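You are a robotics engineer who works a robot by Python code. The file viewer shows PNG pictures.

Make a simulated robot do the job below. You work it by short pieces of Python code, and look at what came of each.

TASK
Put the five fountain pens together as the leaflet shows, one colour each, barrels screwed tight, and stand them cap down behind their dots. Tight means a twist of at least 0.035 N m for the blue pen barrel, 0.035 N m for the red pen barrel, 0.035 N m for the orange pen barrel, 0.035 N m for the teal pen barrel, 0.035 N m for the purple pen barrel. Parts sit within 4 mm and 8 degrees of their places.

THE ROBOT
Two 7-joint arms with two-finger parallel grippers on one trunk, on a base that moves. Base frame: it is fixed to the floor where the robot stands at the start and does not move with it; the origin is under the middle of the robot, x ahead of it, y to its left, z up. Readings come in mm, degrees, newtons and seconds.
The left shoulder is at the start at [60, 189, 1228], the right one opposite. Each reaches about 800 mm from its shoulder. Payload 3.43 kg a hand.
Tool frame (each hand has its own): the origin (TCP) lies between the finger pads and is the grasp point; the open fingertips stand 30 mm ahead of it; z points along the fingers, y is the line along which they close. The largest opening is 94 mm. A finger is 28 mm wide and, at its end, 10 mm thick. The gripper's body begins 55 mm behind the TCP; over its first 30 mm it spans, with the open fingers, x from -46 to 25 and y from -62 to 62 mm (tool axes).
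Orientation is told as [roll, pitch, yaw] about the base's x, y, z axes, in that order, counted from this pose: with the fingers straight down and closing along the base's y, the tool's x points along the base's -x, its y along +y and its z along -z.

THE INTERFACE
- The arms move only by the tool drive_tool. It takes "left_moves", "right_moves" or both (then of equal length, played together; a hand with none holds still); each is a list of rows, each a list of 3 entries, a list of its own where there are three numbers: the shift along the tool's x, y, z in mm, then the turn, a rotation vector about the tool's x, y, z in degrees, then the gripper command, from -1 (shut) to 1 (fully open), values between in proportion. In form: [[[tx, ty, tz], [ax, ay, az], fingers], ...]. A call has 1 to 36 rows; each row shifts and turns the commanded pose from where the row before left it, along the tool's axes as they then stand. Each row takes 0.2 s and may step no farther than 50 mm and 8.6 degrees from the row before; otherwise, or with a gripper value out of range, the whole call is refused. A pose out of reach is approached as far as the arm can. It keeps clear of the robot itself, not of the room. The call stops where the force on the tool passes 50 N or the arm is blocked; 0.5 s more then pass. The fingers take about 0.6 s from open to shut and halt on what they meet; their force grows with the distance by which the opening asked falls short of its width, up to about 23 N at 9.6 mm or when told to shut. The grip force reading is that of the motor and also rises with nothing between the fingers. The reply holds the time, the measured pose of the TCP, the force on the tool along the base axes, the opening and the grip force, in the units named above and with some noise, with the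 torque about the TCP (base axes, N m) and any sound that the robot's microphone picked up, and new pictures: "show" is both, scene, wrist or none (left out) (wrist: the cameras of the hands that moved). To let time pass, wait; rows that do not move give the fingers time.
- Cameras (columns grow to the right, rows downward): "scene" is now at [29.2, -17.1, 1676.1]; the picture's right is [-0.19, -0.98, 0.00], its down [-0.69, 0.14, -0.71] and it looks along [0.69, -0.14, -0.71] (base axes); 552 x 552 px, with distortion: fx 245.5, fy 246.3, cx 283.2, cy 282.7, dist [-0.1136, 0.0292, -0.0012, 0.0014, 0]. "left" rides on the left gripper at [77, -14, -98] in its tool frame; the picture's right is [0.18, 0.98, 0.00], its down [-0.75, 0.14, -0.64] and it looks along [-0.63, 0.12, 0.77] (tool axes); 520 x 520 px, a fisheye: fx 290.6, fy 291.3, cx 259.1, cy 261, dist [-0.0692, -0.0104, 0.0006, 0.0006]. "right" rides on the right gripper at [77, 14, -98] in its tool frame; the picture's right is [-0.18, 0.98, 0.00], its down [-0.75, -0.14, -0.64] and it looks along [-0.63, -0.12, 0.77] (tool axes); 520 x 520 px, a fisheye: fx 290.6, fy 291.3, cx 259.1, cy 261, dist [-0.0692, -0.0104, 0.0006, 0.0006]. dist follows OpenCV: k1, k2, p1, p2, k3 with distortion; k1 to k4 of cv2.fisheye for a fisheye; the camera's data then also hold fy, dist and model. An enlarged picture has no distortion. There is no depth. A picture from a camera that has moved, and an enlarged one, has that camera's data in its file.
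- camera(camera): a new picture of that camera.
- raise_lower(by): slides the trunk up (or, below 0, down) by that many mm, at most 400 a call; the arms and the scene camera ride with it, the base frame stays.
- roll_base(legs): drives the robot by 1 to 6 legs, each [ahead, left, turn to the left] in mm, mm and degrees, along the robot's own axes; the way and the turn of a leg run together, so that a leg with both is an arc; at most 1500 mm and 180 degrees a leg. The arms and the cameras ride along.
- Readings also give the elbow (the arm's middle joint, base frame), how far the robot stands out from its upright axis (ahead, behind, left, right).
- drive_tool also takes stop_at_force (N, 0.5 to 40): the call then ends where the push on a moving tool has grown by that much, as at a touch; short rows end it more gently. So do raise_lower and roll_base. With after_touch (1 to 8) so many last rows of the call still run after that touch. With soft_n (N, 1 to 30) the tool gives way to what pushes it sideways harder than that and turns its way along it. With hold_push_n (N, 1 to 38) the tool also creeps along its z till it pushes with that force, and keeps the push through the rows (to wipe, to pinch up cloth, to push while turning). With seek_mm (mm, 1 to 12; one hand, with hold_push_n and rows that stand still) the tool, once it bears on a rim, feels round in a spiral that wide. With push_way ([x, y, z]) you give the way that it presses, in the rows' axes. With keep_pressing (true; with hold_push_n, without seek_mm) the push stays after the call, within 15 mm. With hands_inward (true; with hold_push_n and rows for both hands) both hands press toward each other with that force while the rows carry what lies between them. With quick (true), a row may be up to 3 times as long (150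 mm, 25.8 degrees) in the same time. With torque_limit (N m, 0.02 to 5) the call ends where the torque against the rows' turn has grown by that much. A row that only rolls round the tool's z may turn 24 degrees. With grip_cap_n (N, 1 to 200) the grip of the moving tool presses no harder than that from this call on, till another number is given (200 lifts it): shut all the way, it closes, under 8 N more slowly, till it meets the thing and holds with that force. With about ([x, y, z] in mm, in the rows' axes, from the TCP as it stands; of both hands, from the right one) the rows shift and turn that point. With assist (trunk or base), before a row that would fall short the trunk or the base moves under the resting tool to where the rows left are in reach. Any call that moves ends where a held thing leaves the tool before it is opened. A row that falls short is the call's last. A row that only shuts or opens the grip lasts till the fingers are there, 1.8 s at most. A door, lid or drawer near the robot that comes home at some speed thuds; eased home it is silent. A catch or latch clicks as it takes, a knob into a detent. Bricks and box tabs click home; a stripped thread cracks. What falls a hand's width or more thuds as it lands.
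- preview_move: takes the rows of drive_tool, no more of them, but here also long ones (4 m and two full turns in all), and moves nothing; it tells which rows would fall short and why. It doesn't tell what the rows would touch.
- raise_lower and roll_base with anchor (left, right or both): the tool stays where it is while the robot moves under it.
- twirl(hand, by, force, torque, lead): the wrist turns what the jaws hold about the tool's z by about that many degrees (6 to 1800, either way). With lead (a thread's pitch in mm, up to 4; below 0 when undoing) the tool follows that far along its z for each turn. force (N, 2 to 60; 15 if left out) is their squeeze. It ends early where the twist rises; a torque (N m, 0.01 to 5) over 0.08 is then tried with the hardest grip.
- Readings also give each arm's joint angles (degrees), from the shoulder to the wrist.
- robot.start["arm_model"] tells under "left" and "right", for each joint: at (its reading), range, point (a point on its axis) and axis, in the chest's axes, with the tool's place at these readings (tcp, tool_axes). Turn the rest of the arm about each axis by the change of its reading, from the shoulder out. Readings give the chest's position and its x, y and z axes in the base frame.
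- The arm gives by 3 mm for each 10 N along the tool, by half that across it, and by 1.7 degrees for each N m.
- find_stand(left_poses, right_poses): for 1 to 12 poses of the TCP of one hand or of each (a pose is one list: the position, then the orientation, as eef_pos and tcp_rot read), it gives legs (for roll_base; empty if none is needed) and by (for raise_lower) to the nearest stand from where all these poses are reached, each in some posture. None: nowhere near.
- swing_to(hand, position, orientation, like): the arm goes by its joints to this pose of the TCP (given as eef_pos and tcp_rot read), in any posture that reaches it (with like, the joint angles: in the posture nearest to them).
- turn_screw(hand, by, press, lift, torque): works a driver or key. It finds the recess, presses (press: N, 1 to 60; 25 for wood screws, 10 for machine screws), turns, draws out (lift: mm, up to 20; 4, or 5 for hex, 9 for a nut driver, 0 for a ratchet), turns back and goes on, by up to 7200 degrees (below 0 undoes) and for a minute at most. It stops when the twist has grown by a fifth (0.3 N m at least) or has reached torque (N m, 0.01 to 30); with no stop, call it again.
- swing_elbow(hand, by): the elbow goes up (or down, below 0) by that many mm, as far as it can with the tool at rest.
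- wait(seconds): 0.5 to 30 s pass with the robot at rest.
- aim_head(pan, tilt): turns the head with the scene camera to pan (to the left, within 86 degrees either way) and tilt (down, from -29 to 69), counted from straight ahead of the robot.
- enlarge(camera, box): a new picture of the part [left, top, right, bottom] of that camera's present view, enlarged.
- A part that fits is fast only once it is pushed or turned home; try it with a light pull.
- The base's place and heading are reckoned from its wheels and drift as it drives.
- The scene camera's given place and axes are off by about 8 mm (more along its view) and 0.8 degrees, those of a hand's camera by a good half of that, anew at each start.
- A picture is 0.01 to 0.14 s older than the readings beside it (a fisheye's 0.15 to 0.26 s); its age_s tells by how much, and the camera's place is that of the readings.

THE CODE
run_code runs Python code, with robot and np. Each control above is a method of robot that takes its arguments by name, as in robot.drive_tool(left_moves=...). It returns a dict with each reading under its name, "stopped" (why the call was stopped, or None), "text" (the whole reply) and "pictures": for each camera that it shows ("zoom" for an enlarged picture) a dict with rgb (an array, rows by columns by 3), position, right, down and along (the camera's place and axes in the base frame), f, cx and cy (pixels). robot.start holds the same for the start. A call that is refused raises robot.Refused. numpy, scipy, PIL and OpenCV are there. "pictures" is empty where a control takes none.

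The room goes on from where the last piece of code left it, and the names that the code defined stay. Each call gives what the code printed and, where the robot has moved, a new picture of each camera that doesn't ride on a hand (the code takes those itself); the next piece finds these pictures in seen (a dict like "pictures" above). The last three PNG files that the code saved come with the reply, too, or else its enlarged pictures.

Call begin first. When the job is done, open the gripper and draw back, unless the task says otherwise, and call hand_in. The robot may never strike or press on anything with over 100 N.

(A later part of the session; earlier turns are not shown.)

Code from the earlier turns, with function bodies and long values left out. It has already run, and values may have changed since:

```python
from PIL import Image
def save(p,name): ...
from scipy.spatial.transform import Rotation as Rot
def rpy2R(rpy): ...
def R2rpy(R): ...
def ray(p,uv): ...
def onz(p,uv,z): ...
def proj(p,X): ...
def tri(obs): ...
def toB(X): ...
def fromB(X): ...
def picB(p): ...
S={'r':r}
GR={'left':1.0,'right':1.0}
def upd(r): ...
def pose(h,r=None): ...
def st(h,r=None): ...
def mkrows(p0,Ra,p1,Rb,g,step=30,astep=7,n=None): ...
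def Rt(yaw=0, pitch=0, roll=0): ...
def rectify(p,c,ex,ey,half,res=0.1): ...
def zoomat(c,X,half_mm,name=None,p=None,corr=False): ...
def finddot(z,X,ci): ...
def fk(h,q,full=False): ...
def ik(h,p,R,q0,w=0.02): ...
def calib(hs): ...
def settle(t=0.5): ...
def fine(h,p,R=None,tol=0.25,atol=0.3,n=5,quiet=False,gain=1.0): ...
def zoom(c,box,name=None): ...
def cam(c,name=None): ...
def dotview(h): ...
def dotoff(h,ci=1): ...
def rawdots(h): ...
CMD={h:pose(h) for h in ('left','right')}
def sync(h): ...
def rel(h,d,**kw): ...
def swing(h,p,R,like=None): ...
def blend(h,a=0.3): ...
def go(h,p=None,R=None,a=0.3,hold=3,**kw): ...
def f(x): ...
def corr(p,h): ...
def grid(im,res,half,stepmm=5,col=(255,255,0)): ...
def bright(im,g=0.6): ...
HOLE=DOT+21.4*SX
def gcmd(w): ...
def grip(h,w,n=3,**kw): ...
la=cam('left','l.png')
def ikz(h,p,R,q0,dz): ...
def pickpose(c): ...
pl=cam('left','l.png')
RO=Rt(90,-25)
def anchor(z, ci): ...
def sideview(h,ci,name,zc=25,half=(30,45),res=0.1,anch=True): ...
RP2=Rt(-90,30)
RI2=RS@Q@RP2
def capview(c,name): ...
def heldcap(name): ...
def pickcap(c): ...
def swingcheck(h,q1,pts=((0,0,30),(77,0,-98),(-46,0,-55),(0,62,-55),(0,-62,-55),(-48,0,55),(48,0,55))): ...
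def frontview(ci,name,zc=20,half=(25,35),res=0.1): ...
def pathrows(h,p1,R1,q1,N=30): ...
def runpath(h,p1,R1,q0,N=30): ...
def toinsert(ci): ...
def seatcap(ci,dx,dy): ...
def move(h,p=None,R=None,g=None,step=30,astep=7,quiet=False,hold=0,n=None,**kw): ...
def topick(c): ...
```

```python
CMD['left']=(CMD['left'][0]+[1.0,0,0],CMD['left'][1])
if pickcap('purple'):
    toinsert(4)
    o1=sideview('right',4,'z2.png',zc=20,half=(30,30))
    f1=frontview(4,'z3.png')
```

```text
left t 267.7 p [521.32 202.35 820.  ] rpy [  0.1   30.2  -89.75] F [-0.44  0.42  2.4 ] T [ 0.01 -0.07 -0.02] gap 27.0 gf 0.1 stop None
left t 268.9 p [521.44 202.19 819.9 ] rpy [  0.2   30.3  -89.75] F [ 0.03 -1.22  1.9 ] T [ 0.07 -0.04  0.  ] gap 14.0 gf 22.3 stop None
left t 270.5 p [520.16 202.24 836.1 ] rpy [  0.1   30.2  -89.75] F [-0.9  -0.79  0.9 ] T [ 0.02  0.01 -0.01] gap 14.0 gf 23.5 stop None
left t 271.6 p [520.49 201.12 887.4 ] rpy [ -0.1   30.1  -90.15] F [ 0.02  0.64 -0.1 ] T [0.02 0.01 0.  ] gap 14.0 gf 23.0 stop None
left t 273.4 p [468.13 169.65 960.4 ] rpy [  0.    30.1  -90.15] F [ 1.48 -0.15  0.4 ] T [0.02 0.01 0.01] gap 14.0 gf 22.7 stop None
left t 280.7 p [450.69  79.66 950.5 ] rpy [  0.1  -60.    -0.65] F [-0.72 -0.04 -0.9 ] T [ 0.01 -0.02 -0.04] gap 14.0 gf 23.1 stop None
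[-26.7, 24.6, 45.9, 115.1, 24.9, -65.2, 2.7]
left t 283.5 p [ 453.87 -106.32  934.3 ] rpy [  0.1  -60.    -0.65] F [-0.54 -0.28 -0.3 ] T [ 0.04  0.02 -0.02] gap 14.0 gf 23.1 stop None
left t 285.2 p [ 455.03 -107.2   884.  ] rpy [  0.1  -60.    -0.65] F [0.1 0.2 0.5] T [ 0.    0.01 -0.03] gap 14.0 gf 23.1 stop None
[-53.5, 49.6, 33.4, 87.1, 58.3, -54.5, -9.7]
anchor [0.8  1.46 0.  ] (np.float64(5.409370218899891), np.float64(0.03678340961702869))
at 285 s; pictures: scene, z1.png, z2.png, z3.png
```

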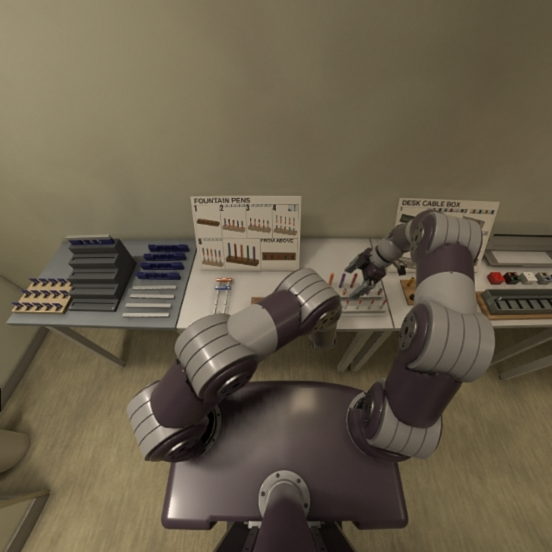

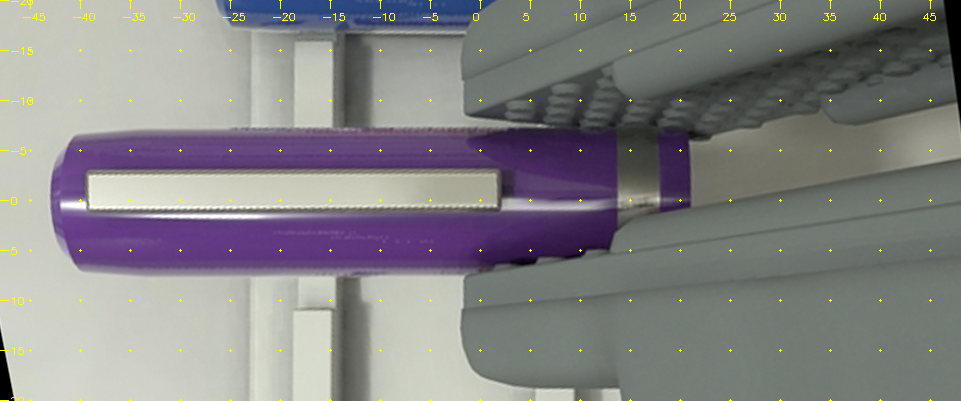

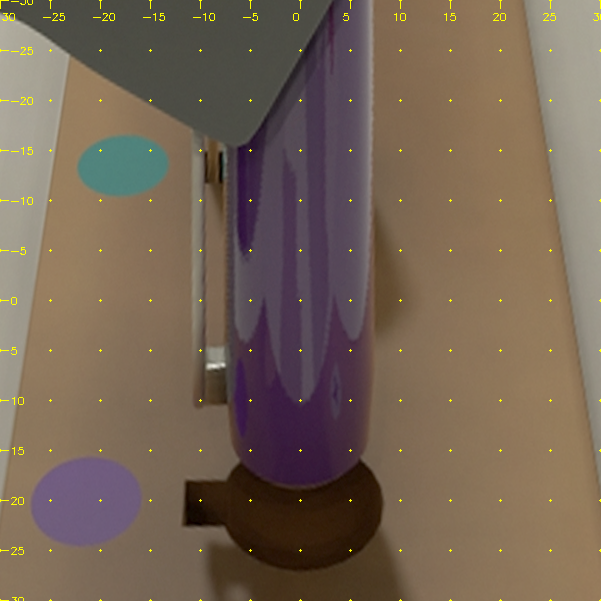

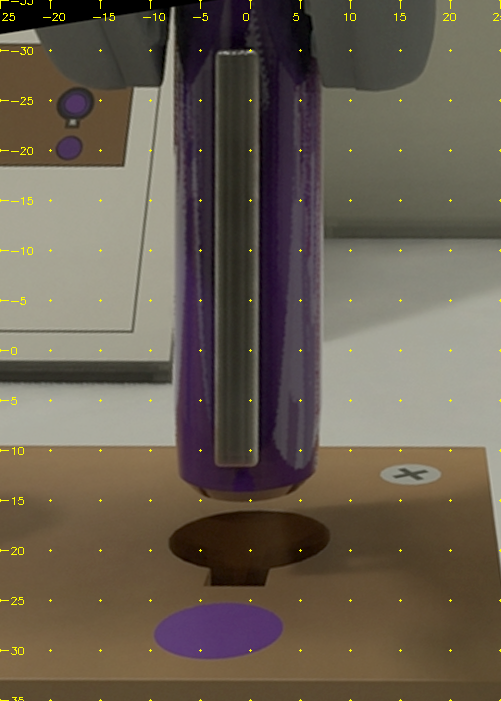

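```python
if seatcap(4,0.3,0):
    f1=frontview(4,'z1.png')
    topick('blue')
    go('right',HOLE[0]+[10,-130,125],RO)
```

```text
left t 286.0 p [ 455.03 -107.7   883.5 ] rpy [  0.1  -60.    -0.65] F [ 0.22  0.04 -0.1 ] T [0.02 0.01 0.  ] gap 14.0 gf 22.9 stop None
left t 290.1 p [ 455.63 -106.51  852.4 ] rpy [  0.   -60.    -0.65] F [ 0.17 -1.24 -0.5 ] T [-0.04  0.03  0.01] gap 14.0 gf 22.7 stop stopped in row 18 (left hand): the force on the tool changed
left t 291.0 p [ 455.49 -106.48  852.3 ] rpy [  0.1  -60.1   -0.55] F [-0.79 -0.96  3.9 ] T [-0.02 -0.08 -0.02] gap 14.0 gf 23.1 stop None
left t 292.5 p [ 456.07 -107.43  851.8 ] rpy [  0.4  -59.9   -0.75] F [0.26 0.32 0.4 ] T [ 0.03  0.03 -0.01] gap 27.2 gf 0.0 stop None
left t 294.3 p [ 421.01 -107.15  877.7 ] rpy [  0.3  -59.9   -0.85] F [-0.04  0.22 -0.3 ] T [-0.02 -0.01 -0.03] gap 27.2 gf 0.0 stop None
left t 305.8 p [470.82 169.89 959.8 ] rpy [ -0.2   29.9  -90.05] F [-0.5 -0.5  0.3] T [-0.02  0.02  0.02] gap 27.2 gf 0.2 stop None
[-16.4, 26.2, 42.2, 73.2, 143.7, -53.7, 132.2]
left t 308.9 p [559.1  199.24 850.7 ] rpy [ -0.    29.9  -89.85] F [ 0.9  -0.21 -0.5 ] T [ 0.   -0.02 -0.02] gap 27.2 gf 0.0 stop None
[-10.2, 60.0, 30.4, 46.5, 143.2, -55.0, 125.1]
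right t 311.0 p [490.56 -37.42 932.  ] rpy [ -0.   -24.9   89.95] F [-0.14 -0.48 -0.5 ] T [ 0.03 -0.   -0.01] gap 93.8 gf 0.1 stop None
at 311 s; pictures: scene, z1.png, z2.png
```

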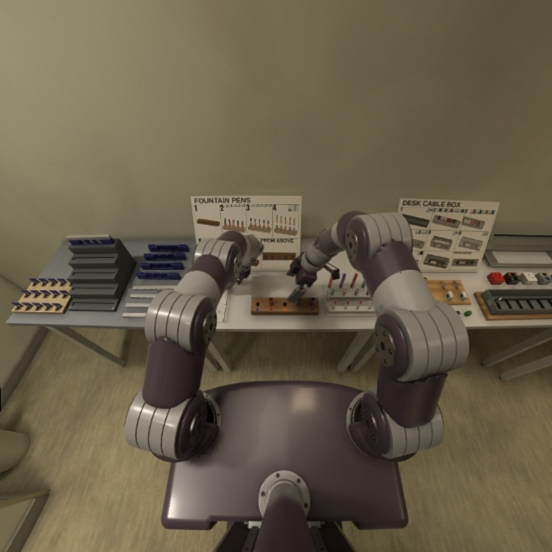

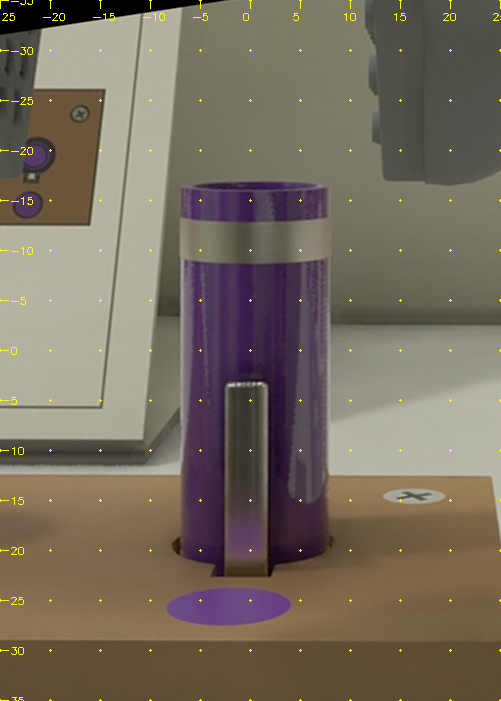

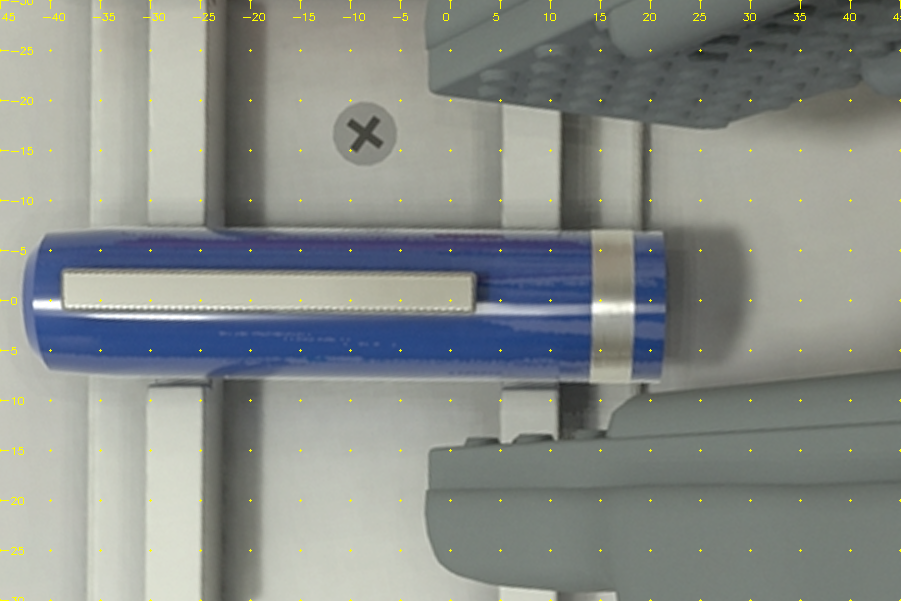

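```python
def pickcap(c):
    P=pickpose(c)+[0,0,1.3]
    r=go('left',P,RP2,step=5,stop_at_force=4,a=0.2)
    if r['stopped']: return False
    grip('left',0,n=4)
    r=go('left',CMD['left'][0]+[0,0,15],step=4,stop_at_force=6,a=0)
    go('left',CMD['left'][0]+[-10,0,50]); heldcap('z1.png'); return True
go('right',[490,-160,970],RO)
if pickcap('blue'):
    toinsert(0)
    go('right',HOLE[0]+[25,-125,150],Rt(90,-15))
    o1=sideview('right',0,'z2.png',zc=20,half=(30,30))
    f1=frontview(0,'z3.png')
```

```text
right t 312.7 p [ 490.1  -159.38  972.  ] rpy [ -0.   -24.9   89.95] F [-0.73 -1.04  0.2 ] T [-0.03  0.02 -0.03] gap 93.8 gf 0.0 stop None
left t 314.7 p [560.38 202.55 821.7 ] rpy [ -0.    29.9  -89.85] F [-0.68  0.24 -0.5 ] T [-0.02 -0.01  0.  ] gap 27.2 gf 0.1 stop None
left t 315.9 p [560.48 202.25 821.7 ] rpy [ -0.    29.9  -89.85] F [-0.1 -0.2  0.1] T [-0.01  0.    0.03] gap 13.9 gf 22.8 stop None
left t 317.5 p [559.95 201.12 837.6 ] rpy [ -0.    29.9  -89.85] F [-0.42  0.06  0.6 ] T [0.01 0.01 0.01] gap 13.9 gf 23.2 stop None
left t 318.7 p [550.25 203.63 887.9 ] rpy [ -0.    29.9  -89.85] F [-0.73 -1.04 -0.4 ] T [-0.   -0.01 -0.01] gap 13.9 gf 22.7 stop None
left t 320.4 p [467.   170.68 959.8 ] rpy [ -0.    29.9  -89.85] F [ 0.14 -0.02  0.3 ] T [0.02 0.   0.01] gap 13.9 gf 23.1 stop None
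left t 327.7 p [448.9   78.21 949.  ] rpy [  0.1  -60.1   -0.35] F [ 0.36  0.02 -0.1 ] T [ 0.01  0.02 -0.01] gap 13.9 gf 22.7 stop None
[-27.1, 24.2, 46.6, 114.5, 25.6, -65.0, 2.6]
left t 328.6 p [456.22  92.35 935.4 ] rpy [  0.2  -60.1   -0.95] F [-0.42 -0.44  0.4 ] T [-0.01  0.    0.02] gap 13.9 gf 23.0 stop None
left t 330.3 p [456.06  92.24 882.8 ] rpy [  0.1  -60.1   -0.95] F [-0.68  0.24  0.2 ] T [ 0.02  0.01 -0.03] gap 13.9 gf 23.0 stop None
[-23.1, 37.0, 50.8, 103.5, 20.4, -70.7, 4.5]
right t 332.2 p [507.05 -31.79 962.  ] rpy [ -0.1  -15.2   89.95] F [ 0.44  0.08 -0.6 ] T [-0.03  0.01  0.03] gap 93.8 gf 0.1 stop None
anchor [-0.44  0.84  0.  ] (np.float64(5.425887839677395), np.float64(0.02999409129048427))
at 332 s; pictures: scene, z1.png, z2.png, z3.png
```

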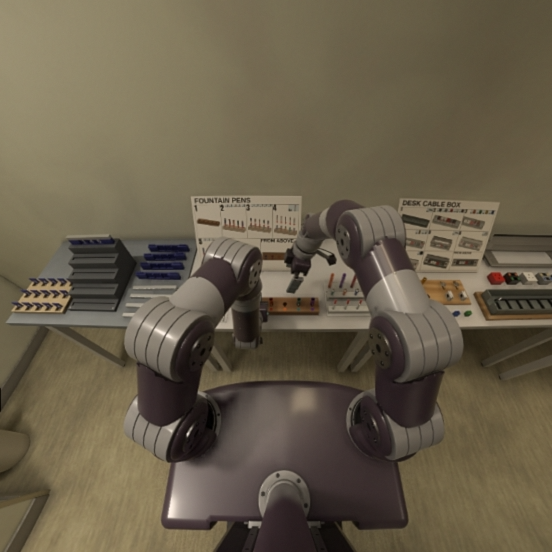

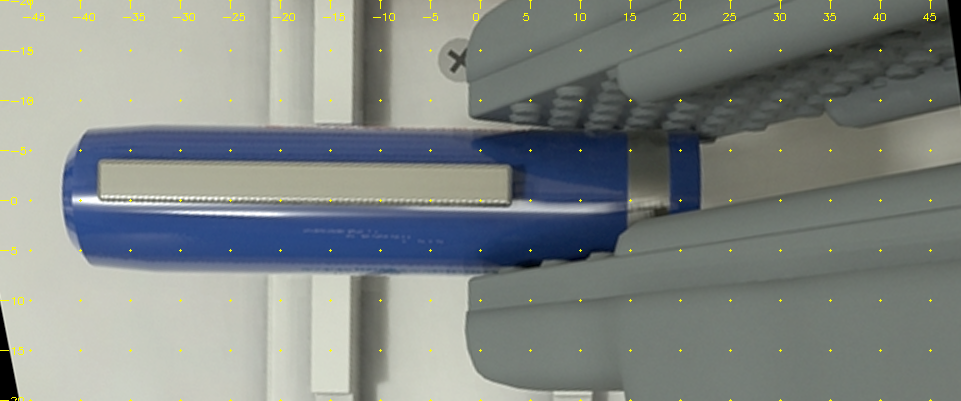

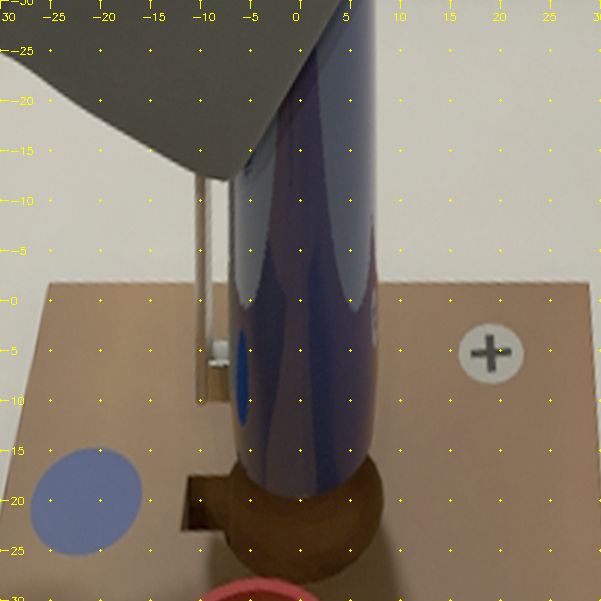

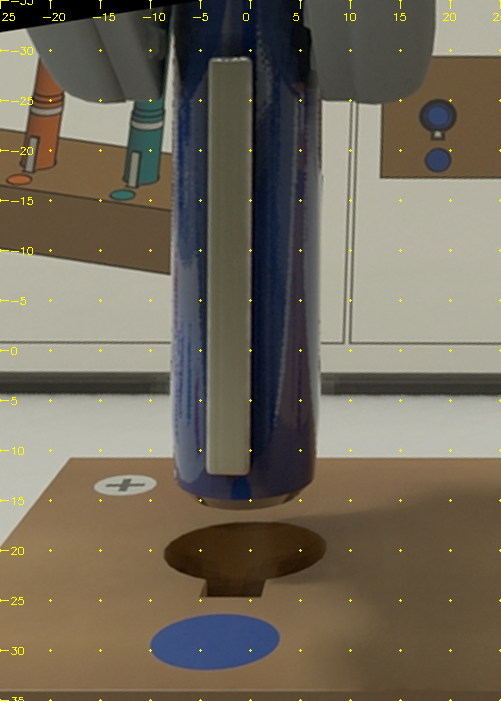

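```python
if seatcap(0,0,-0.1):
    f1=frontview(0,'z1.png')
def ony(p,uv,y):
    o,d=ray(p,uv); return o+d*(y-o[1])/d[1]
print(ony(pl,(349,152),-68),ony(pl,(389,5),-68),ony(la,(48,234),-68),ony(la,(33,380),-68))
go('right',[490,-190,970],RO)
```

```text
left t 332.8 p [455.82  92.56 883.1 ] rpy [  0.1  -60.    -0.85] F [ 0.1  0.2 -0.4] T [ 0.01  0.01 -0.01] gap 13.9 gf 23.2 stop None
left t 334.8 p [456.84  91.19 872.9 ] rpy [  0.1  -60.    -0.85] F [-1.34  0.13  0.3 ] T [ 0.02  0.01 -0.02] gap 13.9 gf 22.6 stop stopped in row 7 (left hand): the force on the tool changed 
NOT DOWN 872.9
[652.3  -68.   791.84] [757.05 -68.   986.7 ] [661.04 -68.   776.97] [752.48 -68.   957.7 ]
right t 336.6 p [ 491.17 -189.71  969.8 ] rpy [ -0.2  -25.3   89.95] F [-0.28  0.04 -0.5 ] T [-0.03 -0.01 -0.03] gap 93.8 gf 0.0 stop None
at 337 s; pictures: scene
```

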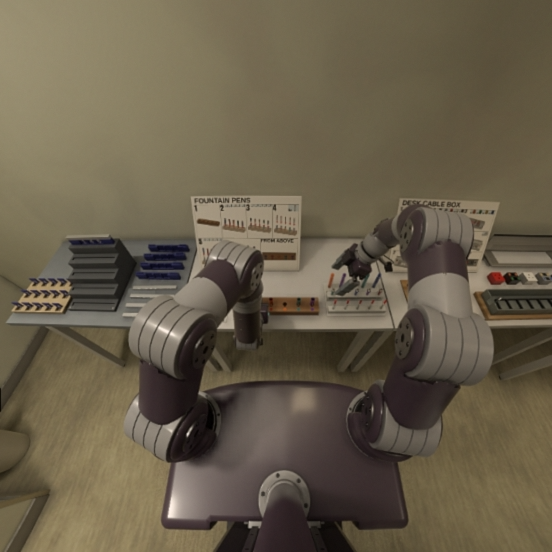

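```python
f1=frontview(0,'z1.png',zc=8,half=(15,18),res=0.05)
rel('left',[0,0,2.5],hold=3)
f1=frontview(0,'z2.png',zc=8,half=(15,18),res=0.05)
```

```text
left t 337.5 p [458.32  91.04 877.1 ] rpy [  0.3  -59.9   -1.05] F [ 0.01  2.   -1.4 ] T [0.04 0.06 0.03] gap 13.9 gf 23.1 stop None
at 338 s; pictures: scene, z1.png, z2.png
```

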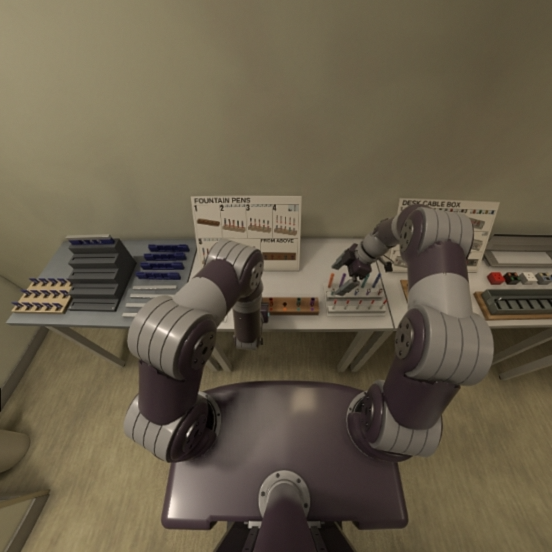

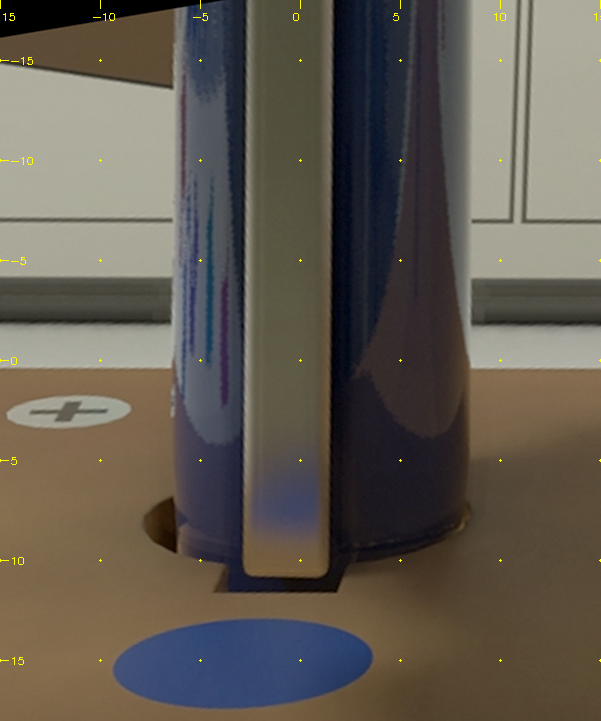

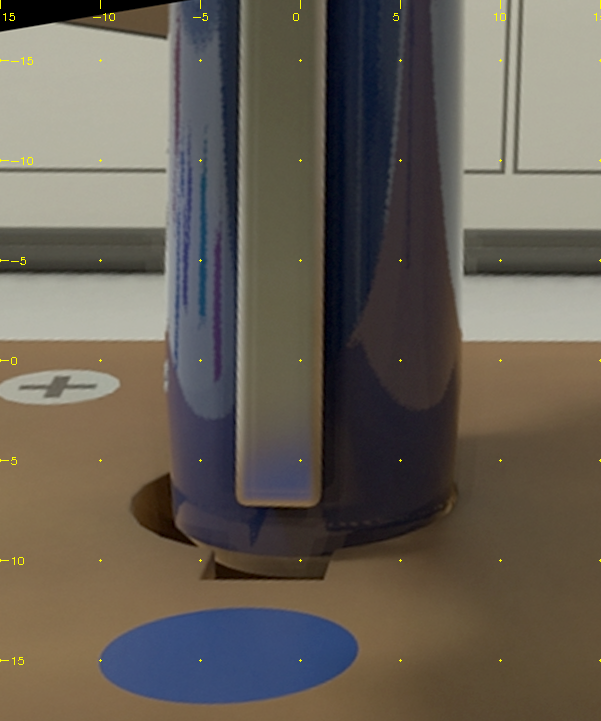

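```python
if seatcap(0,-0.8,1.1):
    pass
f1=frontview(0,'z1.png')
```

```text
left t 338.2 p [456.96  92.53 877.4 ] rpy [  0.2  -60.    -1.05] F [0.26 0.32 0.5 ] T [ 0.02 -0.02  0.02] gap 13.9 gf 22.5 stop None
left t 341.5 p [456.57  93.23 851.6 ] rpy [ -0.2  -60.    -0.75] F [-0.05 -1.28 -0.1 ] T [-0.08  0.04  0.  ] gap 13.9 gf 22.8 stop stopped in row 14 (left hand): the force on the tool changed
left t 342.3 p [456.43  93.25 851.4 ] rpy [ -0.2  -60.2   -0.75] F [ 0.5 -0.5  4.1] T [-0.08 -0.07 -0.03] gap 13.9 gf 23.6 stop None
left t 343.8 p [456.15  93.29 851.7 ] rpy [  0.3  -60.    -1.05] F [0.52 0.14 0.6 ] T [-0.02  0.01  0.02] gap 27.0 gf 0.1 stop None
left t 345.5 p [420.67  94.13 876.4 ] rpy [  0.3  -59.9   -0.85] F [0.46 0.72 0.  ] T [ 0.03 -0.03  0.  ] gap 27.0 gf 0.1 stop None
at 346 s; pictures: scene, z1.png
```

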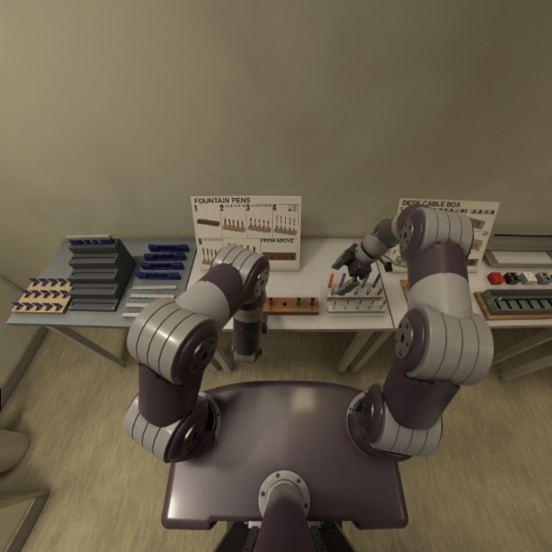

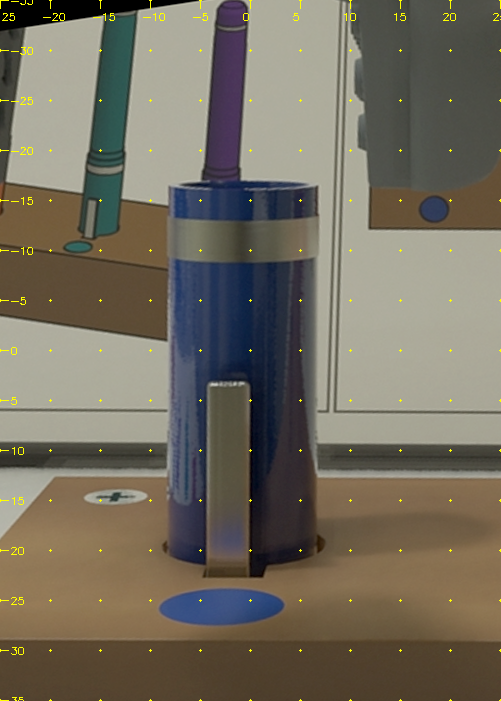

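```python
topick('orange')
cam('left','l.png');
```

```text
left t 355.1 p [470.6  170.86 959.4 ] rpy [  0.    29.9  -90.15] F [ 0.16 -0.38  0.7 ] T [0.   0.01 0.01] gap 27.0 gf 0.0 stop None
[-16.3, 26.2, 41.7, 73.8, 143.4, -53.4, 132.3]
left t 358.4 p [600.74 202.35 852.8 ] rpy [  0.    29.9  -90.15] F [-0.5  0.  -0.1] T [-0.01 -0.03  0.01] gap 27.0 gf 0.1 stop None
[-9.3, 72.9, 19.0, 35.1, 146.3, -62.6, 117.5]
at 358 s; pictures: scene, z2.png, l.png
```

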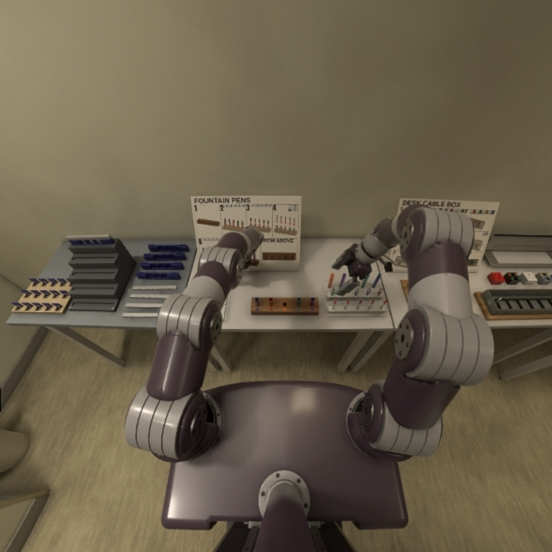

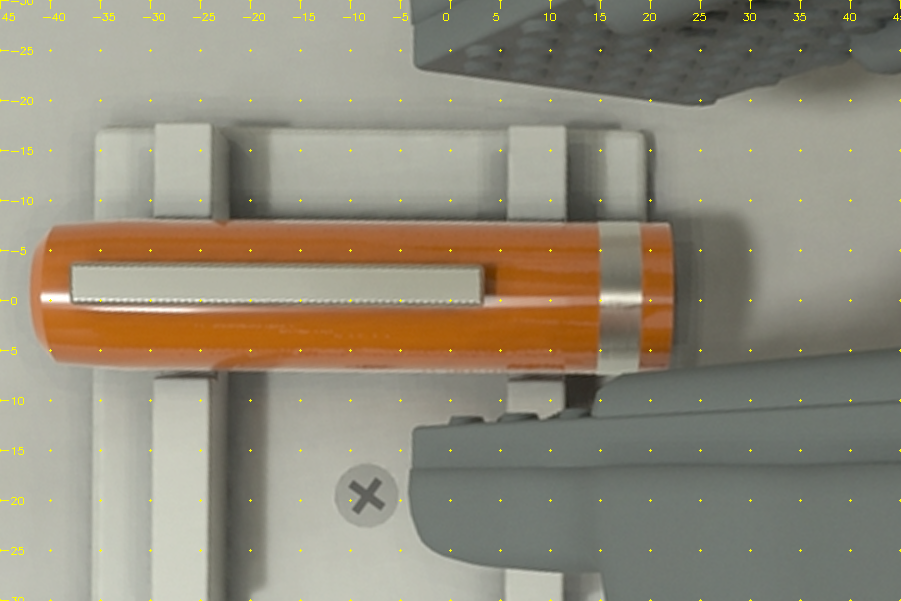

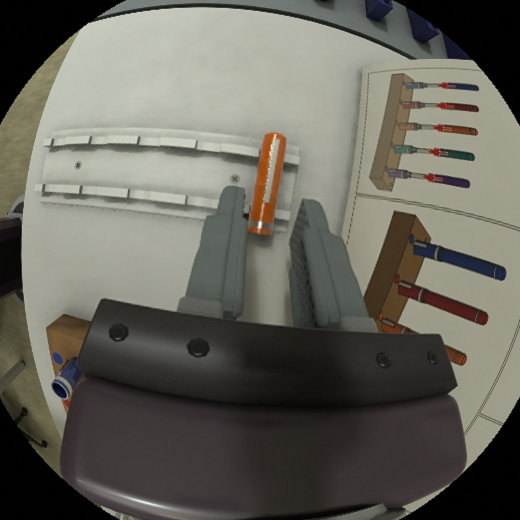

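```python
z=zoom('left',[365,65,495,195]); Image.fromarray(np.rot90(bright(z['rgb'],0.8))).save('leaf5.png')
CMD['left']=(CMD['left'][0]+[0.7,1.5,0.5],CMD['left'][1])
if pickcap('orange'):
    toinsert(2)
    go('right',HOLE[2]+[25,-125,150],Rt(90,-15))
    o1=sideview('right',2,'z2.png',zc=20,half=(30,30))
    f1=frontview(2,'z3.png')
    Image.open('leaf5.png').save('leaf5b.png')
```

```text
left t 360.6 p [601.82 199.04 820.2 ] rpy [  0.    29.9  -90.15] F [-0.38 -0.16  1.3 ] T [-0.01  0.    0.02] gap 27.0 gf 0.0 stop None
left t 361.8 p [601.42 199.25 820.3 ] rpy [  0.    29.9  -90.15] F [ 1.38 -0.85  1.1 ] T [ 0.01 -0.06  0.05] gap 14.1 gf 23.3 stop None
left t 363.4 p [601.07 200.23 835.3 ] rpy [ -0.1   29.9  -90.15] F [-0.2  0.1 -0.7] T [-0.01 -0.01  0.04] gap 14.1 gf 23.2 stop None
left t 364.6 p [590.34 199.75 884.5 ] rpy [  0.2   30.   -89.75] F [ 0.64 -0.02  0.8 ] T [0.02 0.06 0.02] gap 14.1 gf 22.6 stop None
left t 366.5 p [470.44 169.74 959.1 ] rpy [  0.2   29.9  -89.55] F [0.28 0.46 0.5 ] T [-0.02  0.01  0.03] gap 14.1 gf 23.2 stop None
left t 373.7 p [449.1   80.47 951.5 ] rpy [ -0.4  -60.1   -0.35] F [-0.6 -0.2 -0.5] T [ 0.02  0.   -0.02] gap 14.1 gf 22.7 stop None
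[-26.5, 24.0, 46.4, 115.1, 24.5, -65.2, 2.9]
left t 375.0 p [453.86  -8.73 935.6 ] rpy [ -0.1  -60.2   -0.35] F [-0.64  0.02  0.2 ] T [-0.    0.02 -0.02] gap 14.1 gf 22.9 stop None
left t 376.8 p [453.35  -7.37 883.3 ] rpy [ -0.   -60.2   -0.35] F [-0.04 -0.28  0.1 ] T [0.   0.01 0.  ] gap 14.1 gf 23.3 stop None
[-42.0, 41.5, 43.6, 97.3, 40.6, -62.1, 1.9]
right t 377.9 p [ 505.97 -131.93  961.  ] rpy [ -0.3  -15.2   89.85] F [-0.58 -0.06  0.9 ] T [-0.02 -0.02  0.02] gap 93.8 gf 0.0 stop None
anchor [0.32 0.65 0.  ] (np.float64(5.41198709382817), np.float64(0.037551620230109814))
at 378 s; pictures: scene, z2.png, z3.png, leaf5b.png
```

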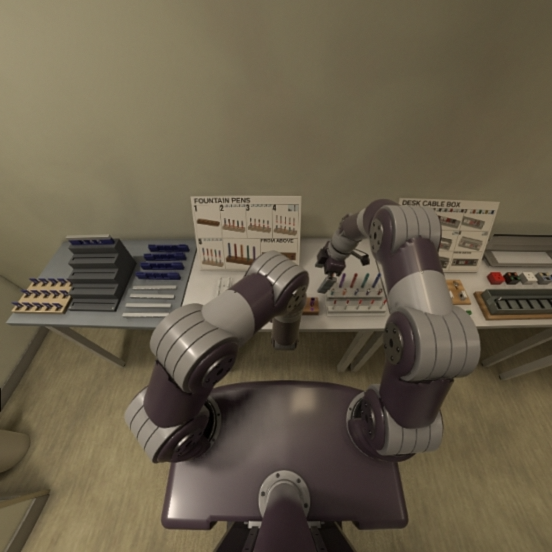

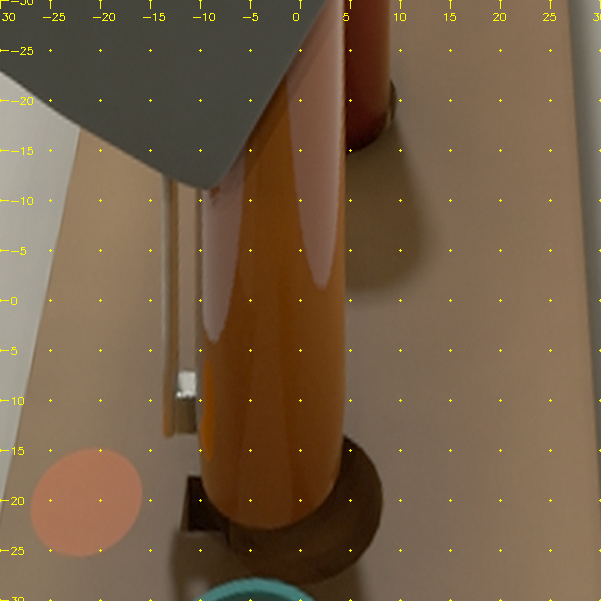

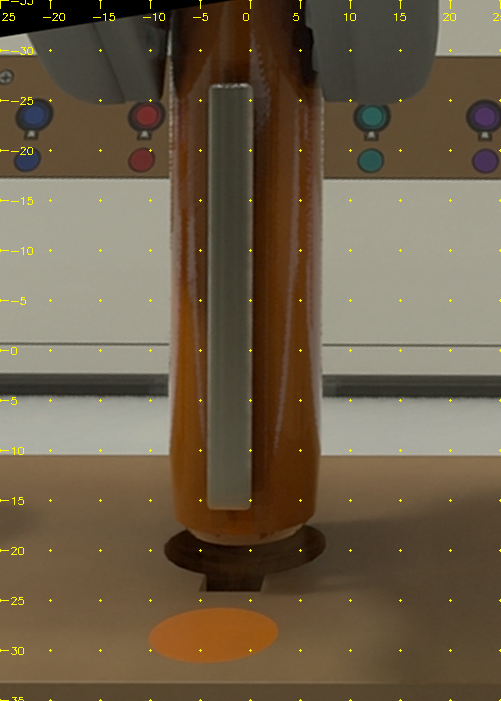

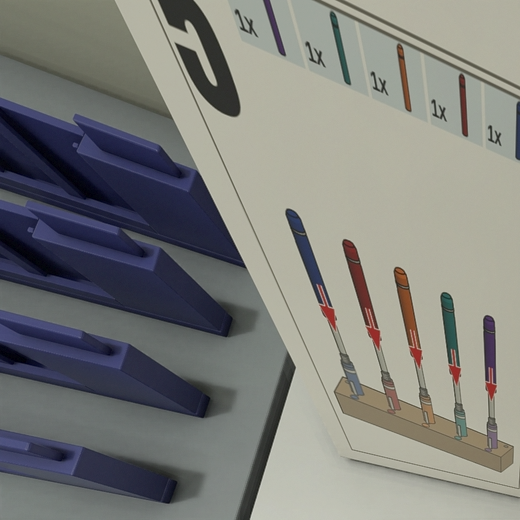

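```python
rel('left',[0,0,2],hold=1,quiet=True); rel('left',[3.0,0,0],hold=3)
o1=sideview('right',2,'z2.png',zc=20,half=(30,30))
f1=frontview(2,'z3.png')
```

```text
left t 379.5 p [458.52  -8.64 886.  ] rpy [  0.   -60.2   -0.45] F [-0.8 -0.1 -0.4] T [0.   0.   0.02] gap 14.1 gf 23.3 stop None
anchor [-0.41  0.98  0.  ] (np.float64(5.407243102712325), np.float64(0.04274093784927371))
at 380 s; pictures: scene, z2.png, z3.png
```

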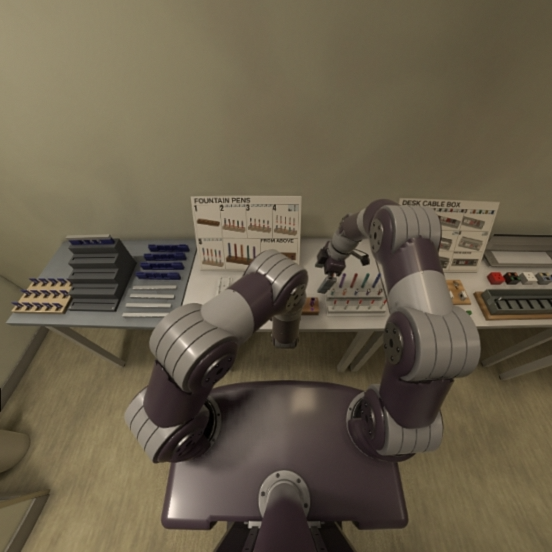

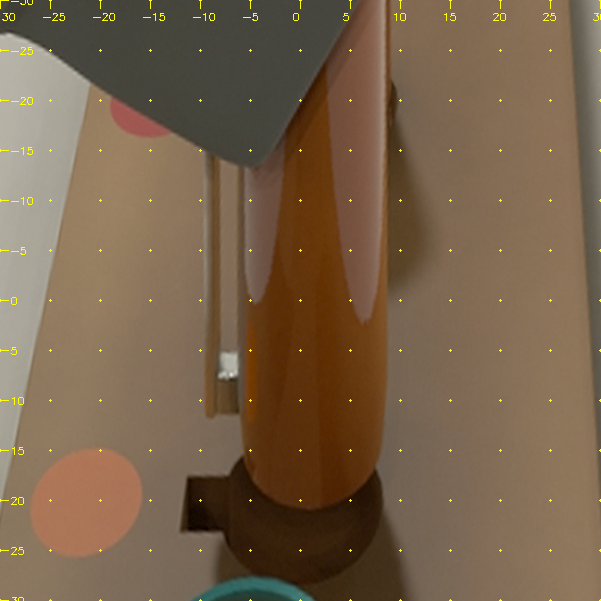

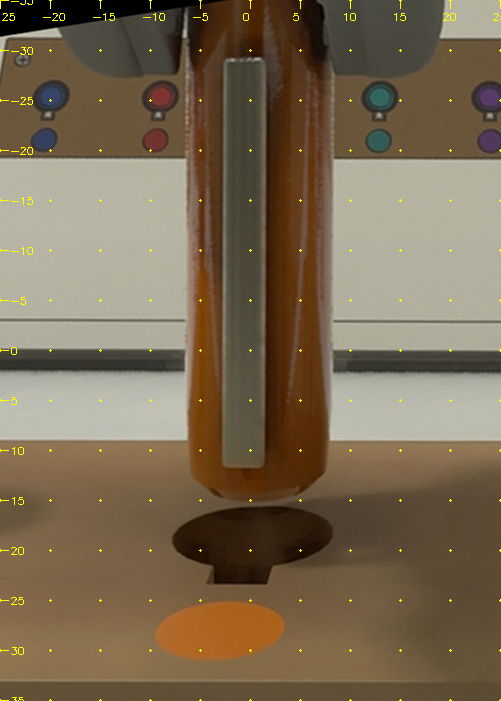

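```python
def seatcap(ci,dx,dy,zmax=857):
    rel('left',[dx,dy,0],hold=2)
    r=go('left',CMD['left'][0]+[0,0,-38],step=2,stop_at_force=4,a=0)
    z=pose('left')[0][2]
    if z>zmax: print('NOT DOWN',z); return False
    rel('left',[0,0,-1.2],hold=3); rel('left',[0,0,1.2],hold=1,quiet=True)
    grip('left',27)
    go('left',CMD['left'][0]+[-35,0,25],RI2,step=10); return True
seatcap(2,-0.7,0.5)
f1=frontview(2,'z3.png'); cam('right','r.png');
```

```text
left t 380.2 p [458.58  -8.22 886.  ] rpy [ -0.1  -60.1   -0.35] F [-0.62 -0.84 -0.2 ] T [0.02 0.01 0.02] gap 14.1 gf 23.4 stop None
left t 384.4 p [456.85  -6.39 854.3 ] rpy [ -0.1  -60.1   -0.35] F [ 0.1  0.2 -0.3] T [-0.01  0.   -0.03] gap 14.1 gf 23.2 stop stopped in row 18 (left hand): the force on the tool changed
left t 385.3 p [457.85  -7.4  855.  ] rpy [  0.1  -60.2   -0.45] F [-0.85  1.48  3.4 ] T [0.04 0.01 0.02] gap 14.1 gf 22.7 stop None
left t 386.8 p [457.66  -8.66 852.8 ] rpy [  0.1  -60.1   -0.65] F [-0.54 -0.28 -0.8 ] T [-0.   -0.01  0.02] gap 27.0 gf 0.0 stop None
left t 388.5 p [422.57  -6.66 879.2 ] rpy [  0.1  -60.1   -0.45] F [-0.56 -0.42  0.7 ] T [0.   0.01 0.04] gap 27.0 gf 0.1 stop None
at 389 s; pictures: scene, z3.png, r.png
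```

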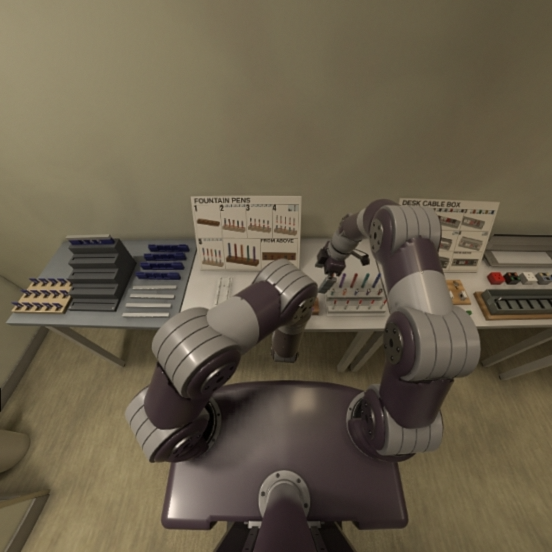

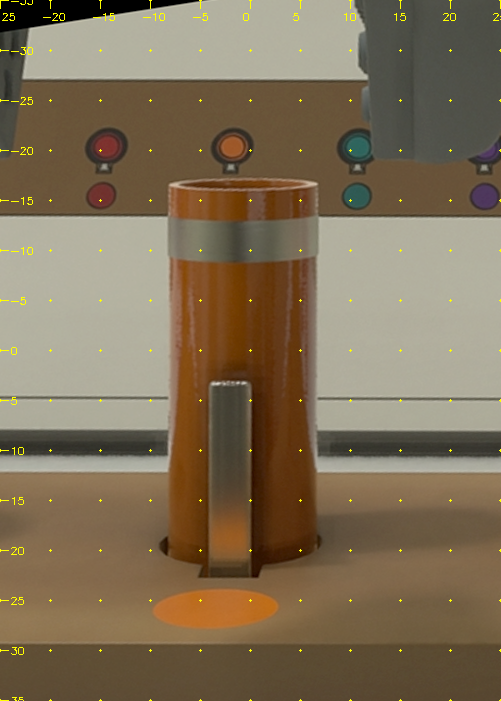

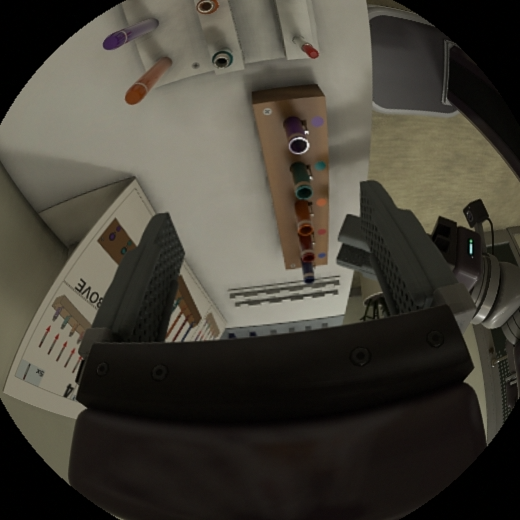

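```python
go('left',[400,60,930],RI2,quiet=True)
go('right',[520,-260,950],Rt(90,0)); print(S['r']['right_joint angles'])
vA=cam('right','r.png'); zA=zoom('right',[130,60,400,330],'z1.png')
go('right',[470,-260,940],Rt(0,-15)); print(S['r']['right_joint angles'])
vB=cam('right'); zB=zoom('right',[120,70,400,350],'z2.png')
```

```text
right t 391.5 p [ 520.73 -261.65  950.4 ] rpy [-0.4  -0.3  90.15] F [-0.06  0.58  0.  ] T [-0.01  0.01  0.01] gap 93.8 gf 0.0 stop None
[9.0, 33.0, 34.4, 67.3, 0.5, 44.9, -99.3]
right t 394.8 p [ 469.95 -260.33  940.3 ] rpy [  0.1  -15.    -0.15] F [-0.38  0.34  0.6 ] T [-0.03 -0.01  0.01] gap 93.8 gf 0.2 stop None
[11.1, 16.8, 44.2, 90.1, 11.7, 14.4, -21.9]
at 395 s; pictures: scene, r.png, z1.png, z2.png
```

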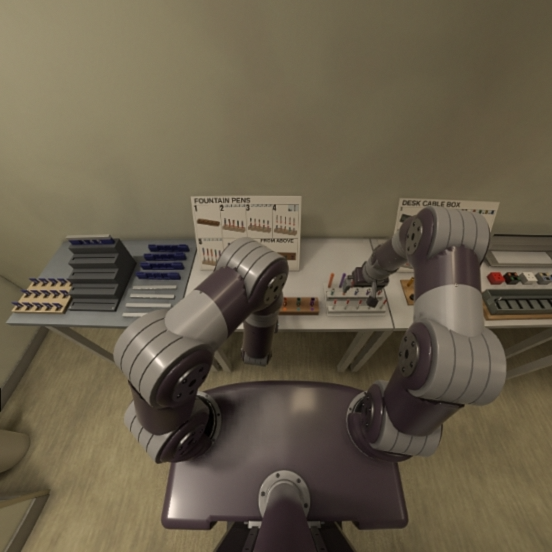

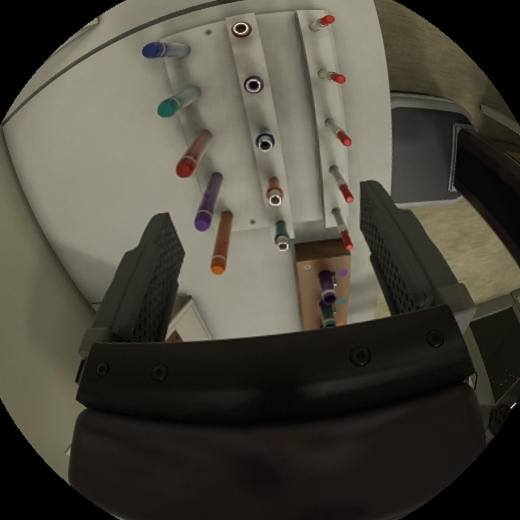

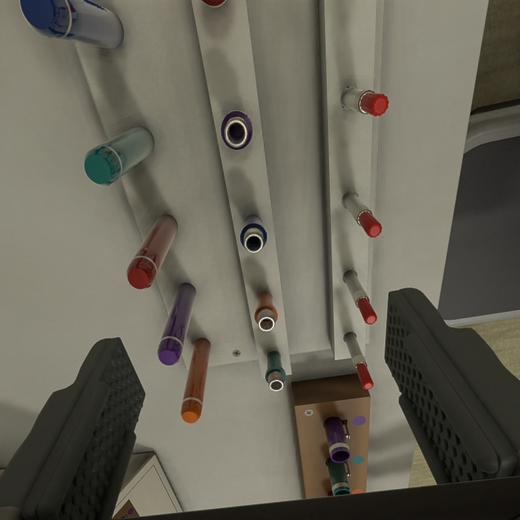

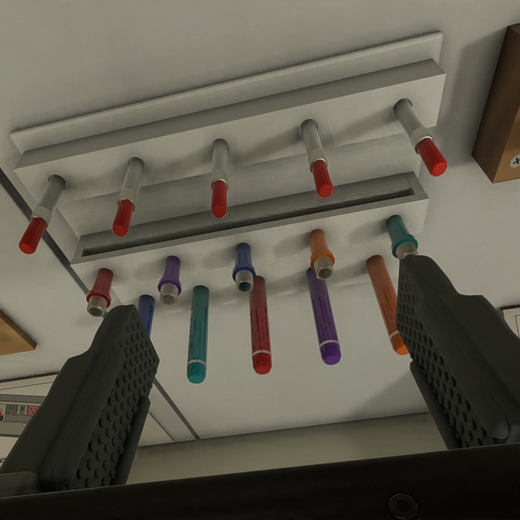

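```python
print('sec purple',tri([(zA,(236,132)),(zB,(168,298))]))
print('sec blue',tri([(zA,(254,242)),(zB,(245,285))]))
print('sec orange',tri([(zA,(267,323)),(zB,(324,272))]))
print('sec red',tri([(vA,(241,29)),(zB,(95,311))]))
print('conv 2',tri([(zA,(378,104)),(zB,(120,231))]))
print('conv 3',tri([(zA,(374,230)),(zB,(219,212))]))
print('conv 4',tri([(zA,(370,318)),(zB,(325,192))]))
print('conv 5',tri([(zA,(368,385)),(zB,(439,169))]))
print('bar teal',tri([(zA,(98,169)),(zB,(196,378))]))
print('bar red',tri([(zA,(140,279)),(zB,(263,369))]))
print('bar purple',tri([(zA,(169,357)),(zB,(332,359))]))
print('bar orange',tri([(zA,(190,417)),(zB,(404,350))]))
```

```text
sec purple (array([ 518.65, -321.34,  847.01]), [0.44, 0.44])
sec blue (array([ 518.96, -275.86,  846.52]), [0.8, 0.8])
sec orange (array([ 519.07, -230.94,  846.95]), [0.58, 0.58])
sec red (array([ 517.94, -365.63,  848.59]), [0.17, 0.17])
conv 2 (array([ 464.17, -321.14,  859.5 ]), [0.29, 0.29])
conv 3 (array([ 464.24, -275.75,  859.67]), [0.4, 0.4])
conv 4 (array([ 464.78, -230.53,  859.  ]), [0.79, 0.79])
conv 5 (array([ 464.65, -184.73,  858.78]), [0.83, 0.83])
bar teal (array([ 573.63, -321.37,  867.46]), [0.54, 0.54])
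bar red (array([ 573.47, -275.87,  867.83]), [0.74, 0.74])
bar purple (array([ 574.  , -230.94,  867.25]), [0.8, 0.8])
bar orange (array([ 574.93, -185.97,  867.57]), [0.76, 0.76])
at 395 s; pictures: none, as the robot has not moved
```

```python
RY=np.array([-185.7,-230.8,-275.9,-321.0,-366.0])
go('right',[470,-260,915],Rt(0,-40)); print(S['r']['right_joint angles'])
ims=[]
for x,zc in ((464.3,825),(518.8,825),(574,825)):
    z=zoomat('right',[x,RY[2],zc],60)
    im,G=rectify(z,[x,RY[2],zc],[0,-1,0],[0,0,-1],(17,50),0.1); ims.append(grid(bright(im,0.8),0.1,(17,50)))
Image.fromarray(np.hstack(ims)).save('z1.png'); cam('right','r.png');
```

```text
right t 397.5 p [ 470.46 -258.83  918.6 ] rpy [  0.   -38.2    0.05] F [-0.86  0.48  0.4 ] T [0.03 0.02 0.04] gap 93.8 gf 0.0 stop None
[13.7, -6.3, 92.2, 68.7, 144.7, 14.7, -156.5]
Traceback (most recent call last):
  File "code57", line 7, in <module>
    im,G=rectify(z,[x,RY[2],zc],[0,-1,0],[0,0,-1],(17,50),0.1); ims.append(grid(bright(im,0.8),0.1,(17,50)))
         ~~~~~~~^^^^^^^^^^^^^^^^^^^^^^^^^^^^^^^^^^^^^^^^^^^^^^
  File "code11", line 7, in rectify
    uv=proj(p,X.reshape(-1,3)).reshape(GX.shape+(2,)).astype(np.float32)
       ~~~~^^^^^^^^^^^^^^^^^^^
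  File "code2", line 19, in proj
    X=np.atleast_2d(np.array(X,float))-np.array(p['position'])
                                                ~^^^^^^^^^^^^
TypeError: 'NoneType' object is not subscriptable
at 398 s; pictures: scene
```

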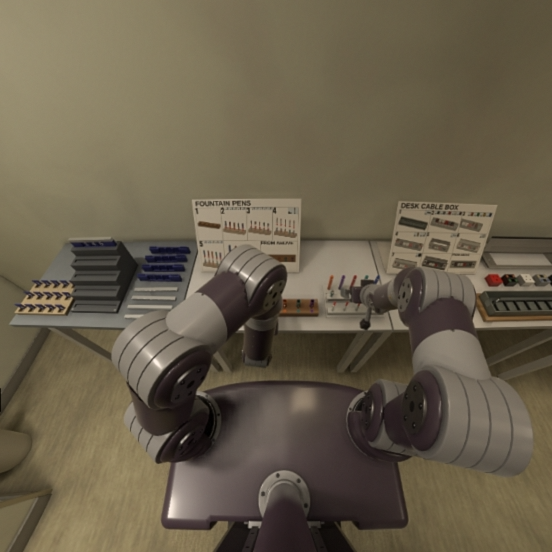

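```python
def zoomat(c,X,half_mm,name=None,p=None):
    p=p or cam(c)
    uv=proj(p,X)[0]; d=np.linalg.norm(np.array(X)-p['position'])
    h=min(250,max(20,half_mm/d*290)); uv=np.clip(uv,h+1,519-h)
    return zoom(c,[uv[0]-h,uv[1]-h,uv[0]+h,uv[1]+h],name)
sync('right')
ims=[]
for x,zc in ((464.3,825),(518.8,825),(574,825)):
    z=zoomat('right',[x,RY[2],zc],50)
    im,G=rectify(z,[x,RY[2],zc],[0,-1,0],[0,0,-1],(17,50),0.1); ims.append(grid(bright(im,0.8),0.1,(17,50)))
Image.fromarray(np.hstack(ims)).save('z1.png'); cam('right','r.png');
go('right',[470,-260,990],CMD['right'][1],step=20)
q,e=ik('right',[500,-230,980],Rt(90),[9,33,34,70,0,40,-99]); print(q,e)
swing('right',[500,-230,980],Rt(90),q)
```

```text
right t 399.0 p [ 469.78 -261.95  987.9 ] rpy [  0.   -38.2    0.05] F [ 0.94 -0.43 -0.3 ] T [-0.03  0.03  0.  ] gap 93.8 gf 0.1 stop None
[  5.04  27.92  34.12  74.28  -0.05  43.69 -94.96] 0.0010851682291314745
right t 401.8 p [ 500.12 -231.5   979.4 ] rpy [ 0.1   0.   89.95] F [ 0.36 -0.48 -0.4 ] T [-0.04 -0.01  0.01] gap 93.8 gf 0.0 stop None
[5.2, 27.0, 34.3, 74.9, -0.1, 43.7, -95.0]
at 402 s; pictures: scene, z1.png, r.png
```

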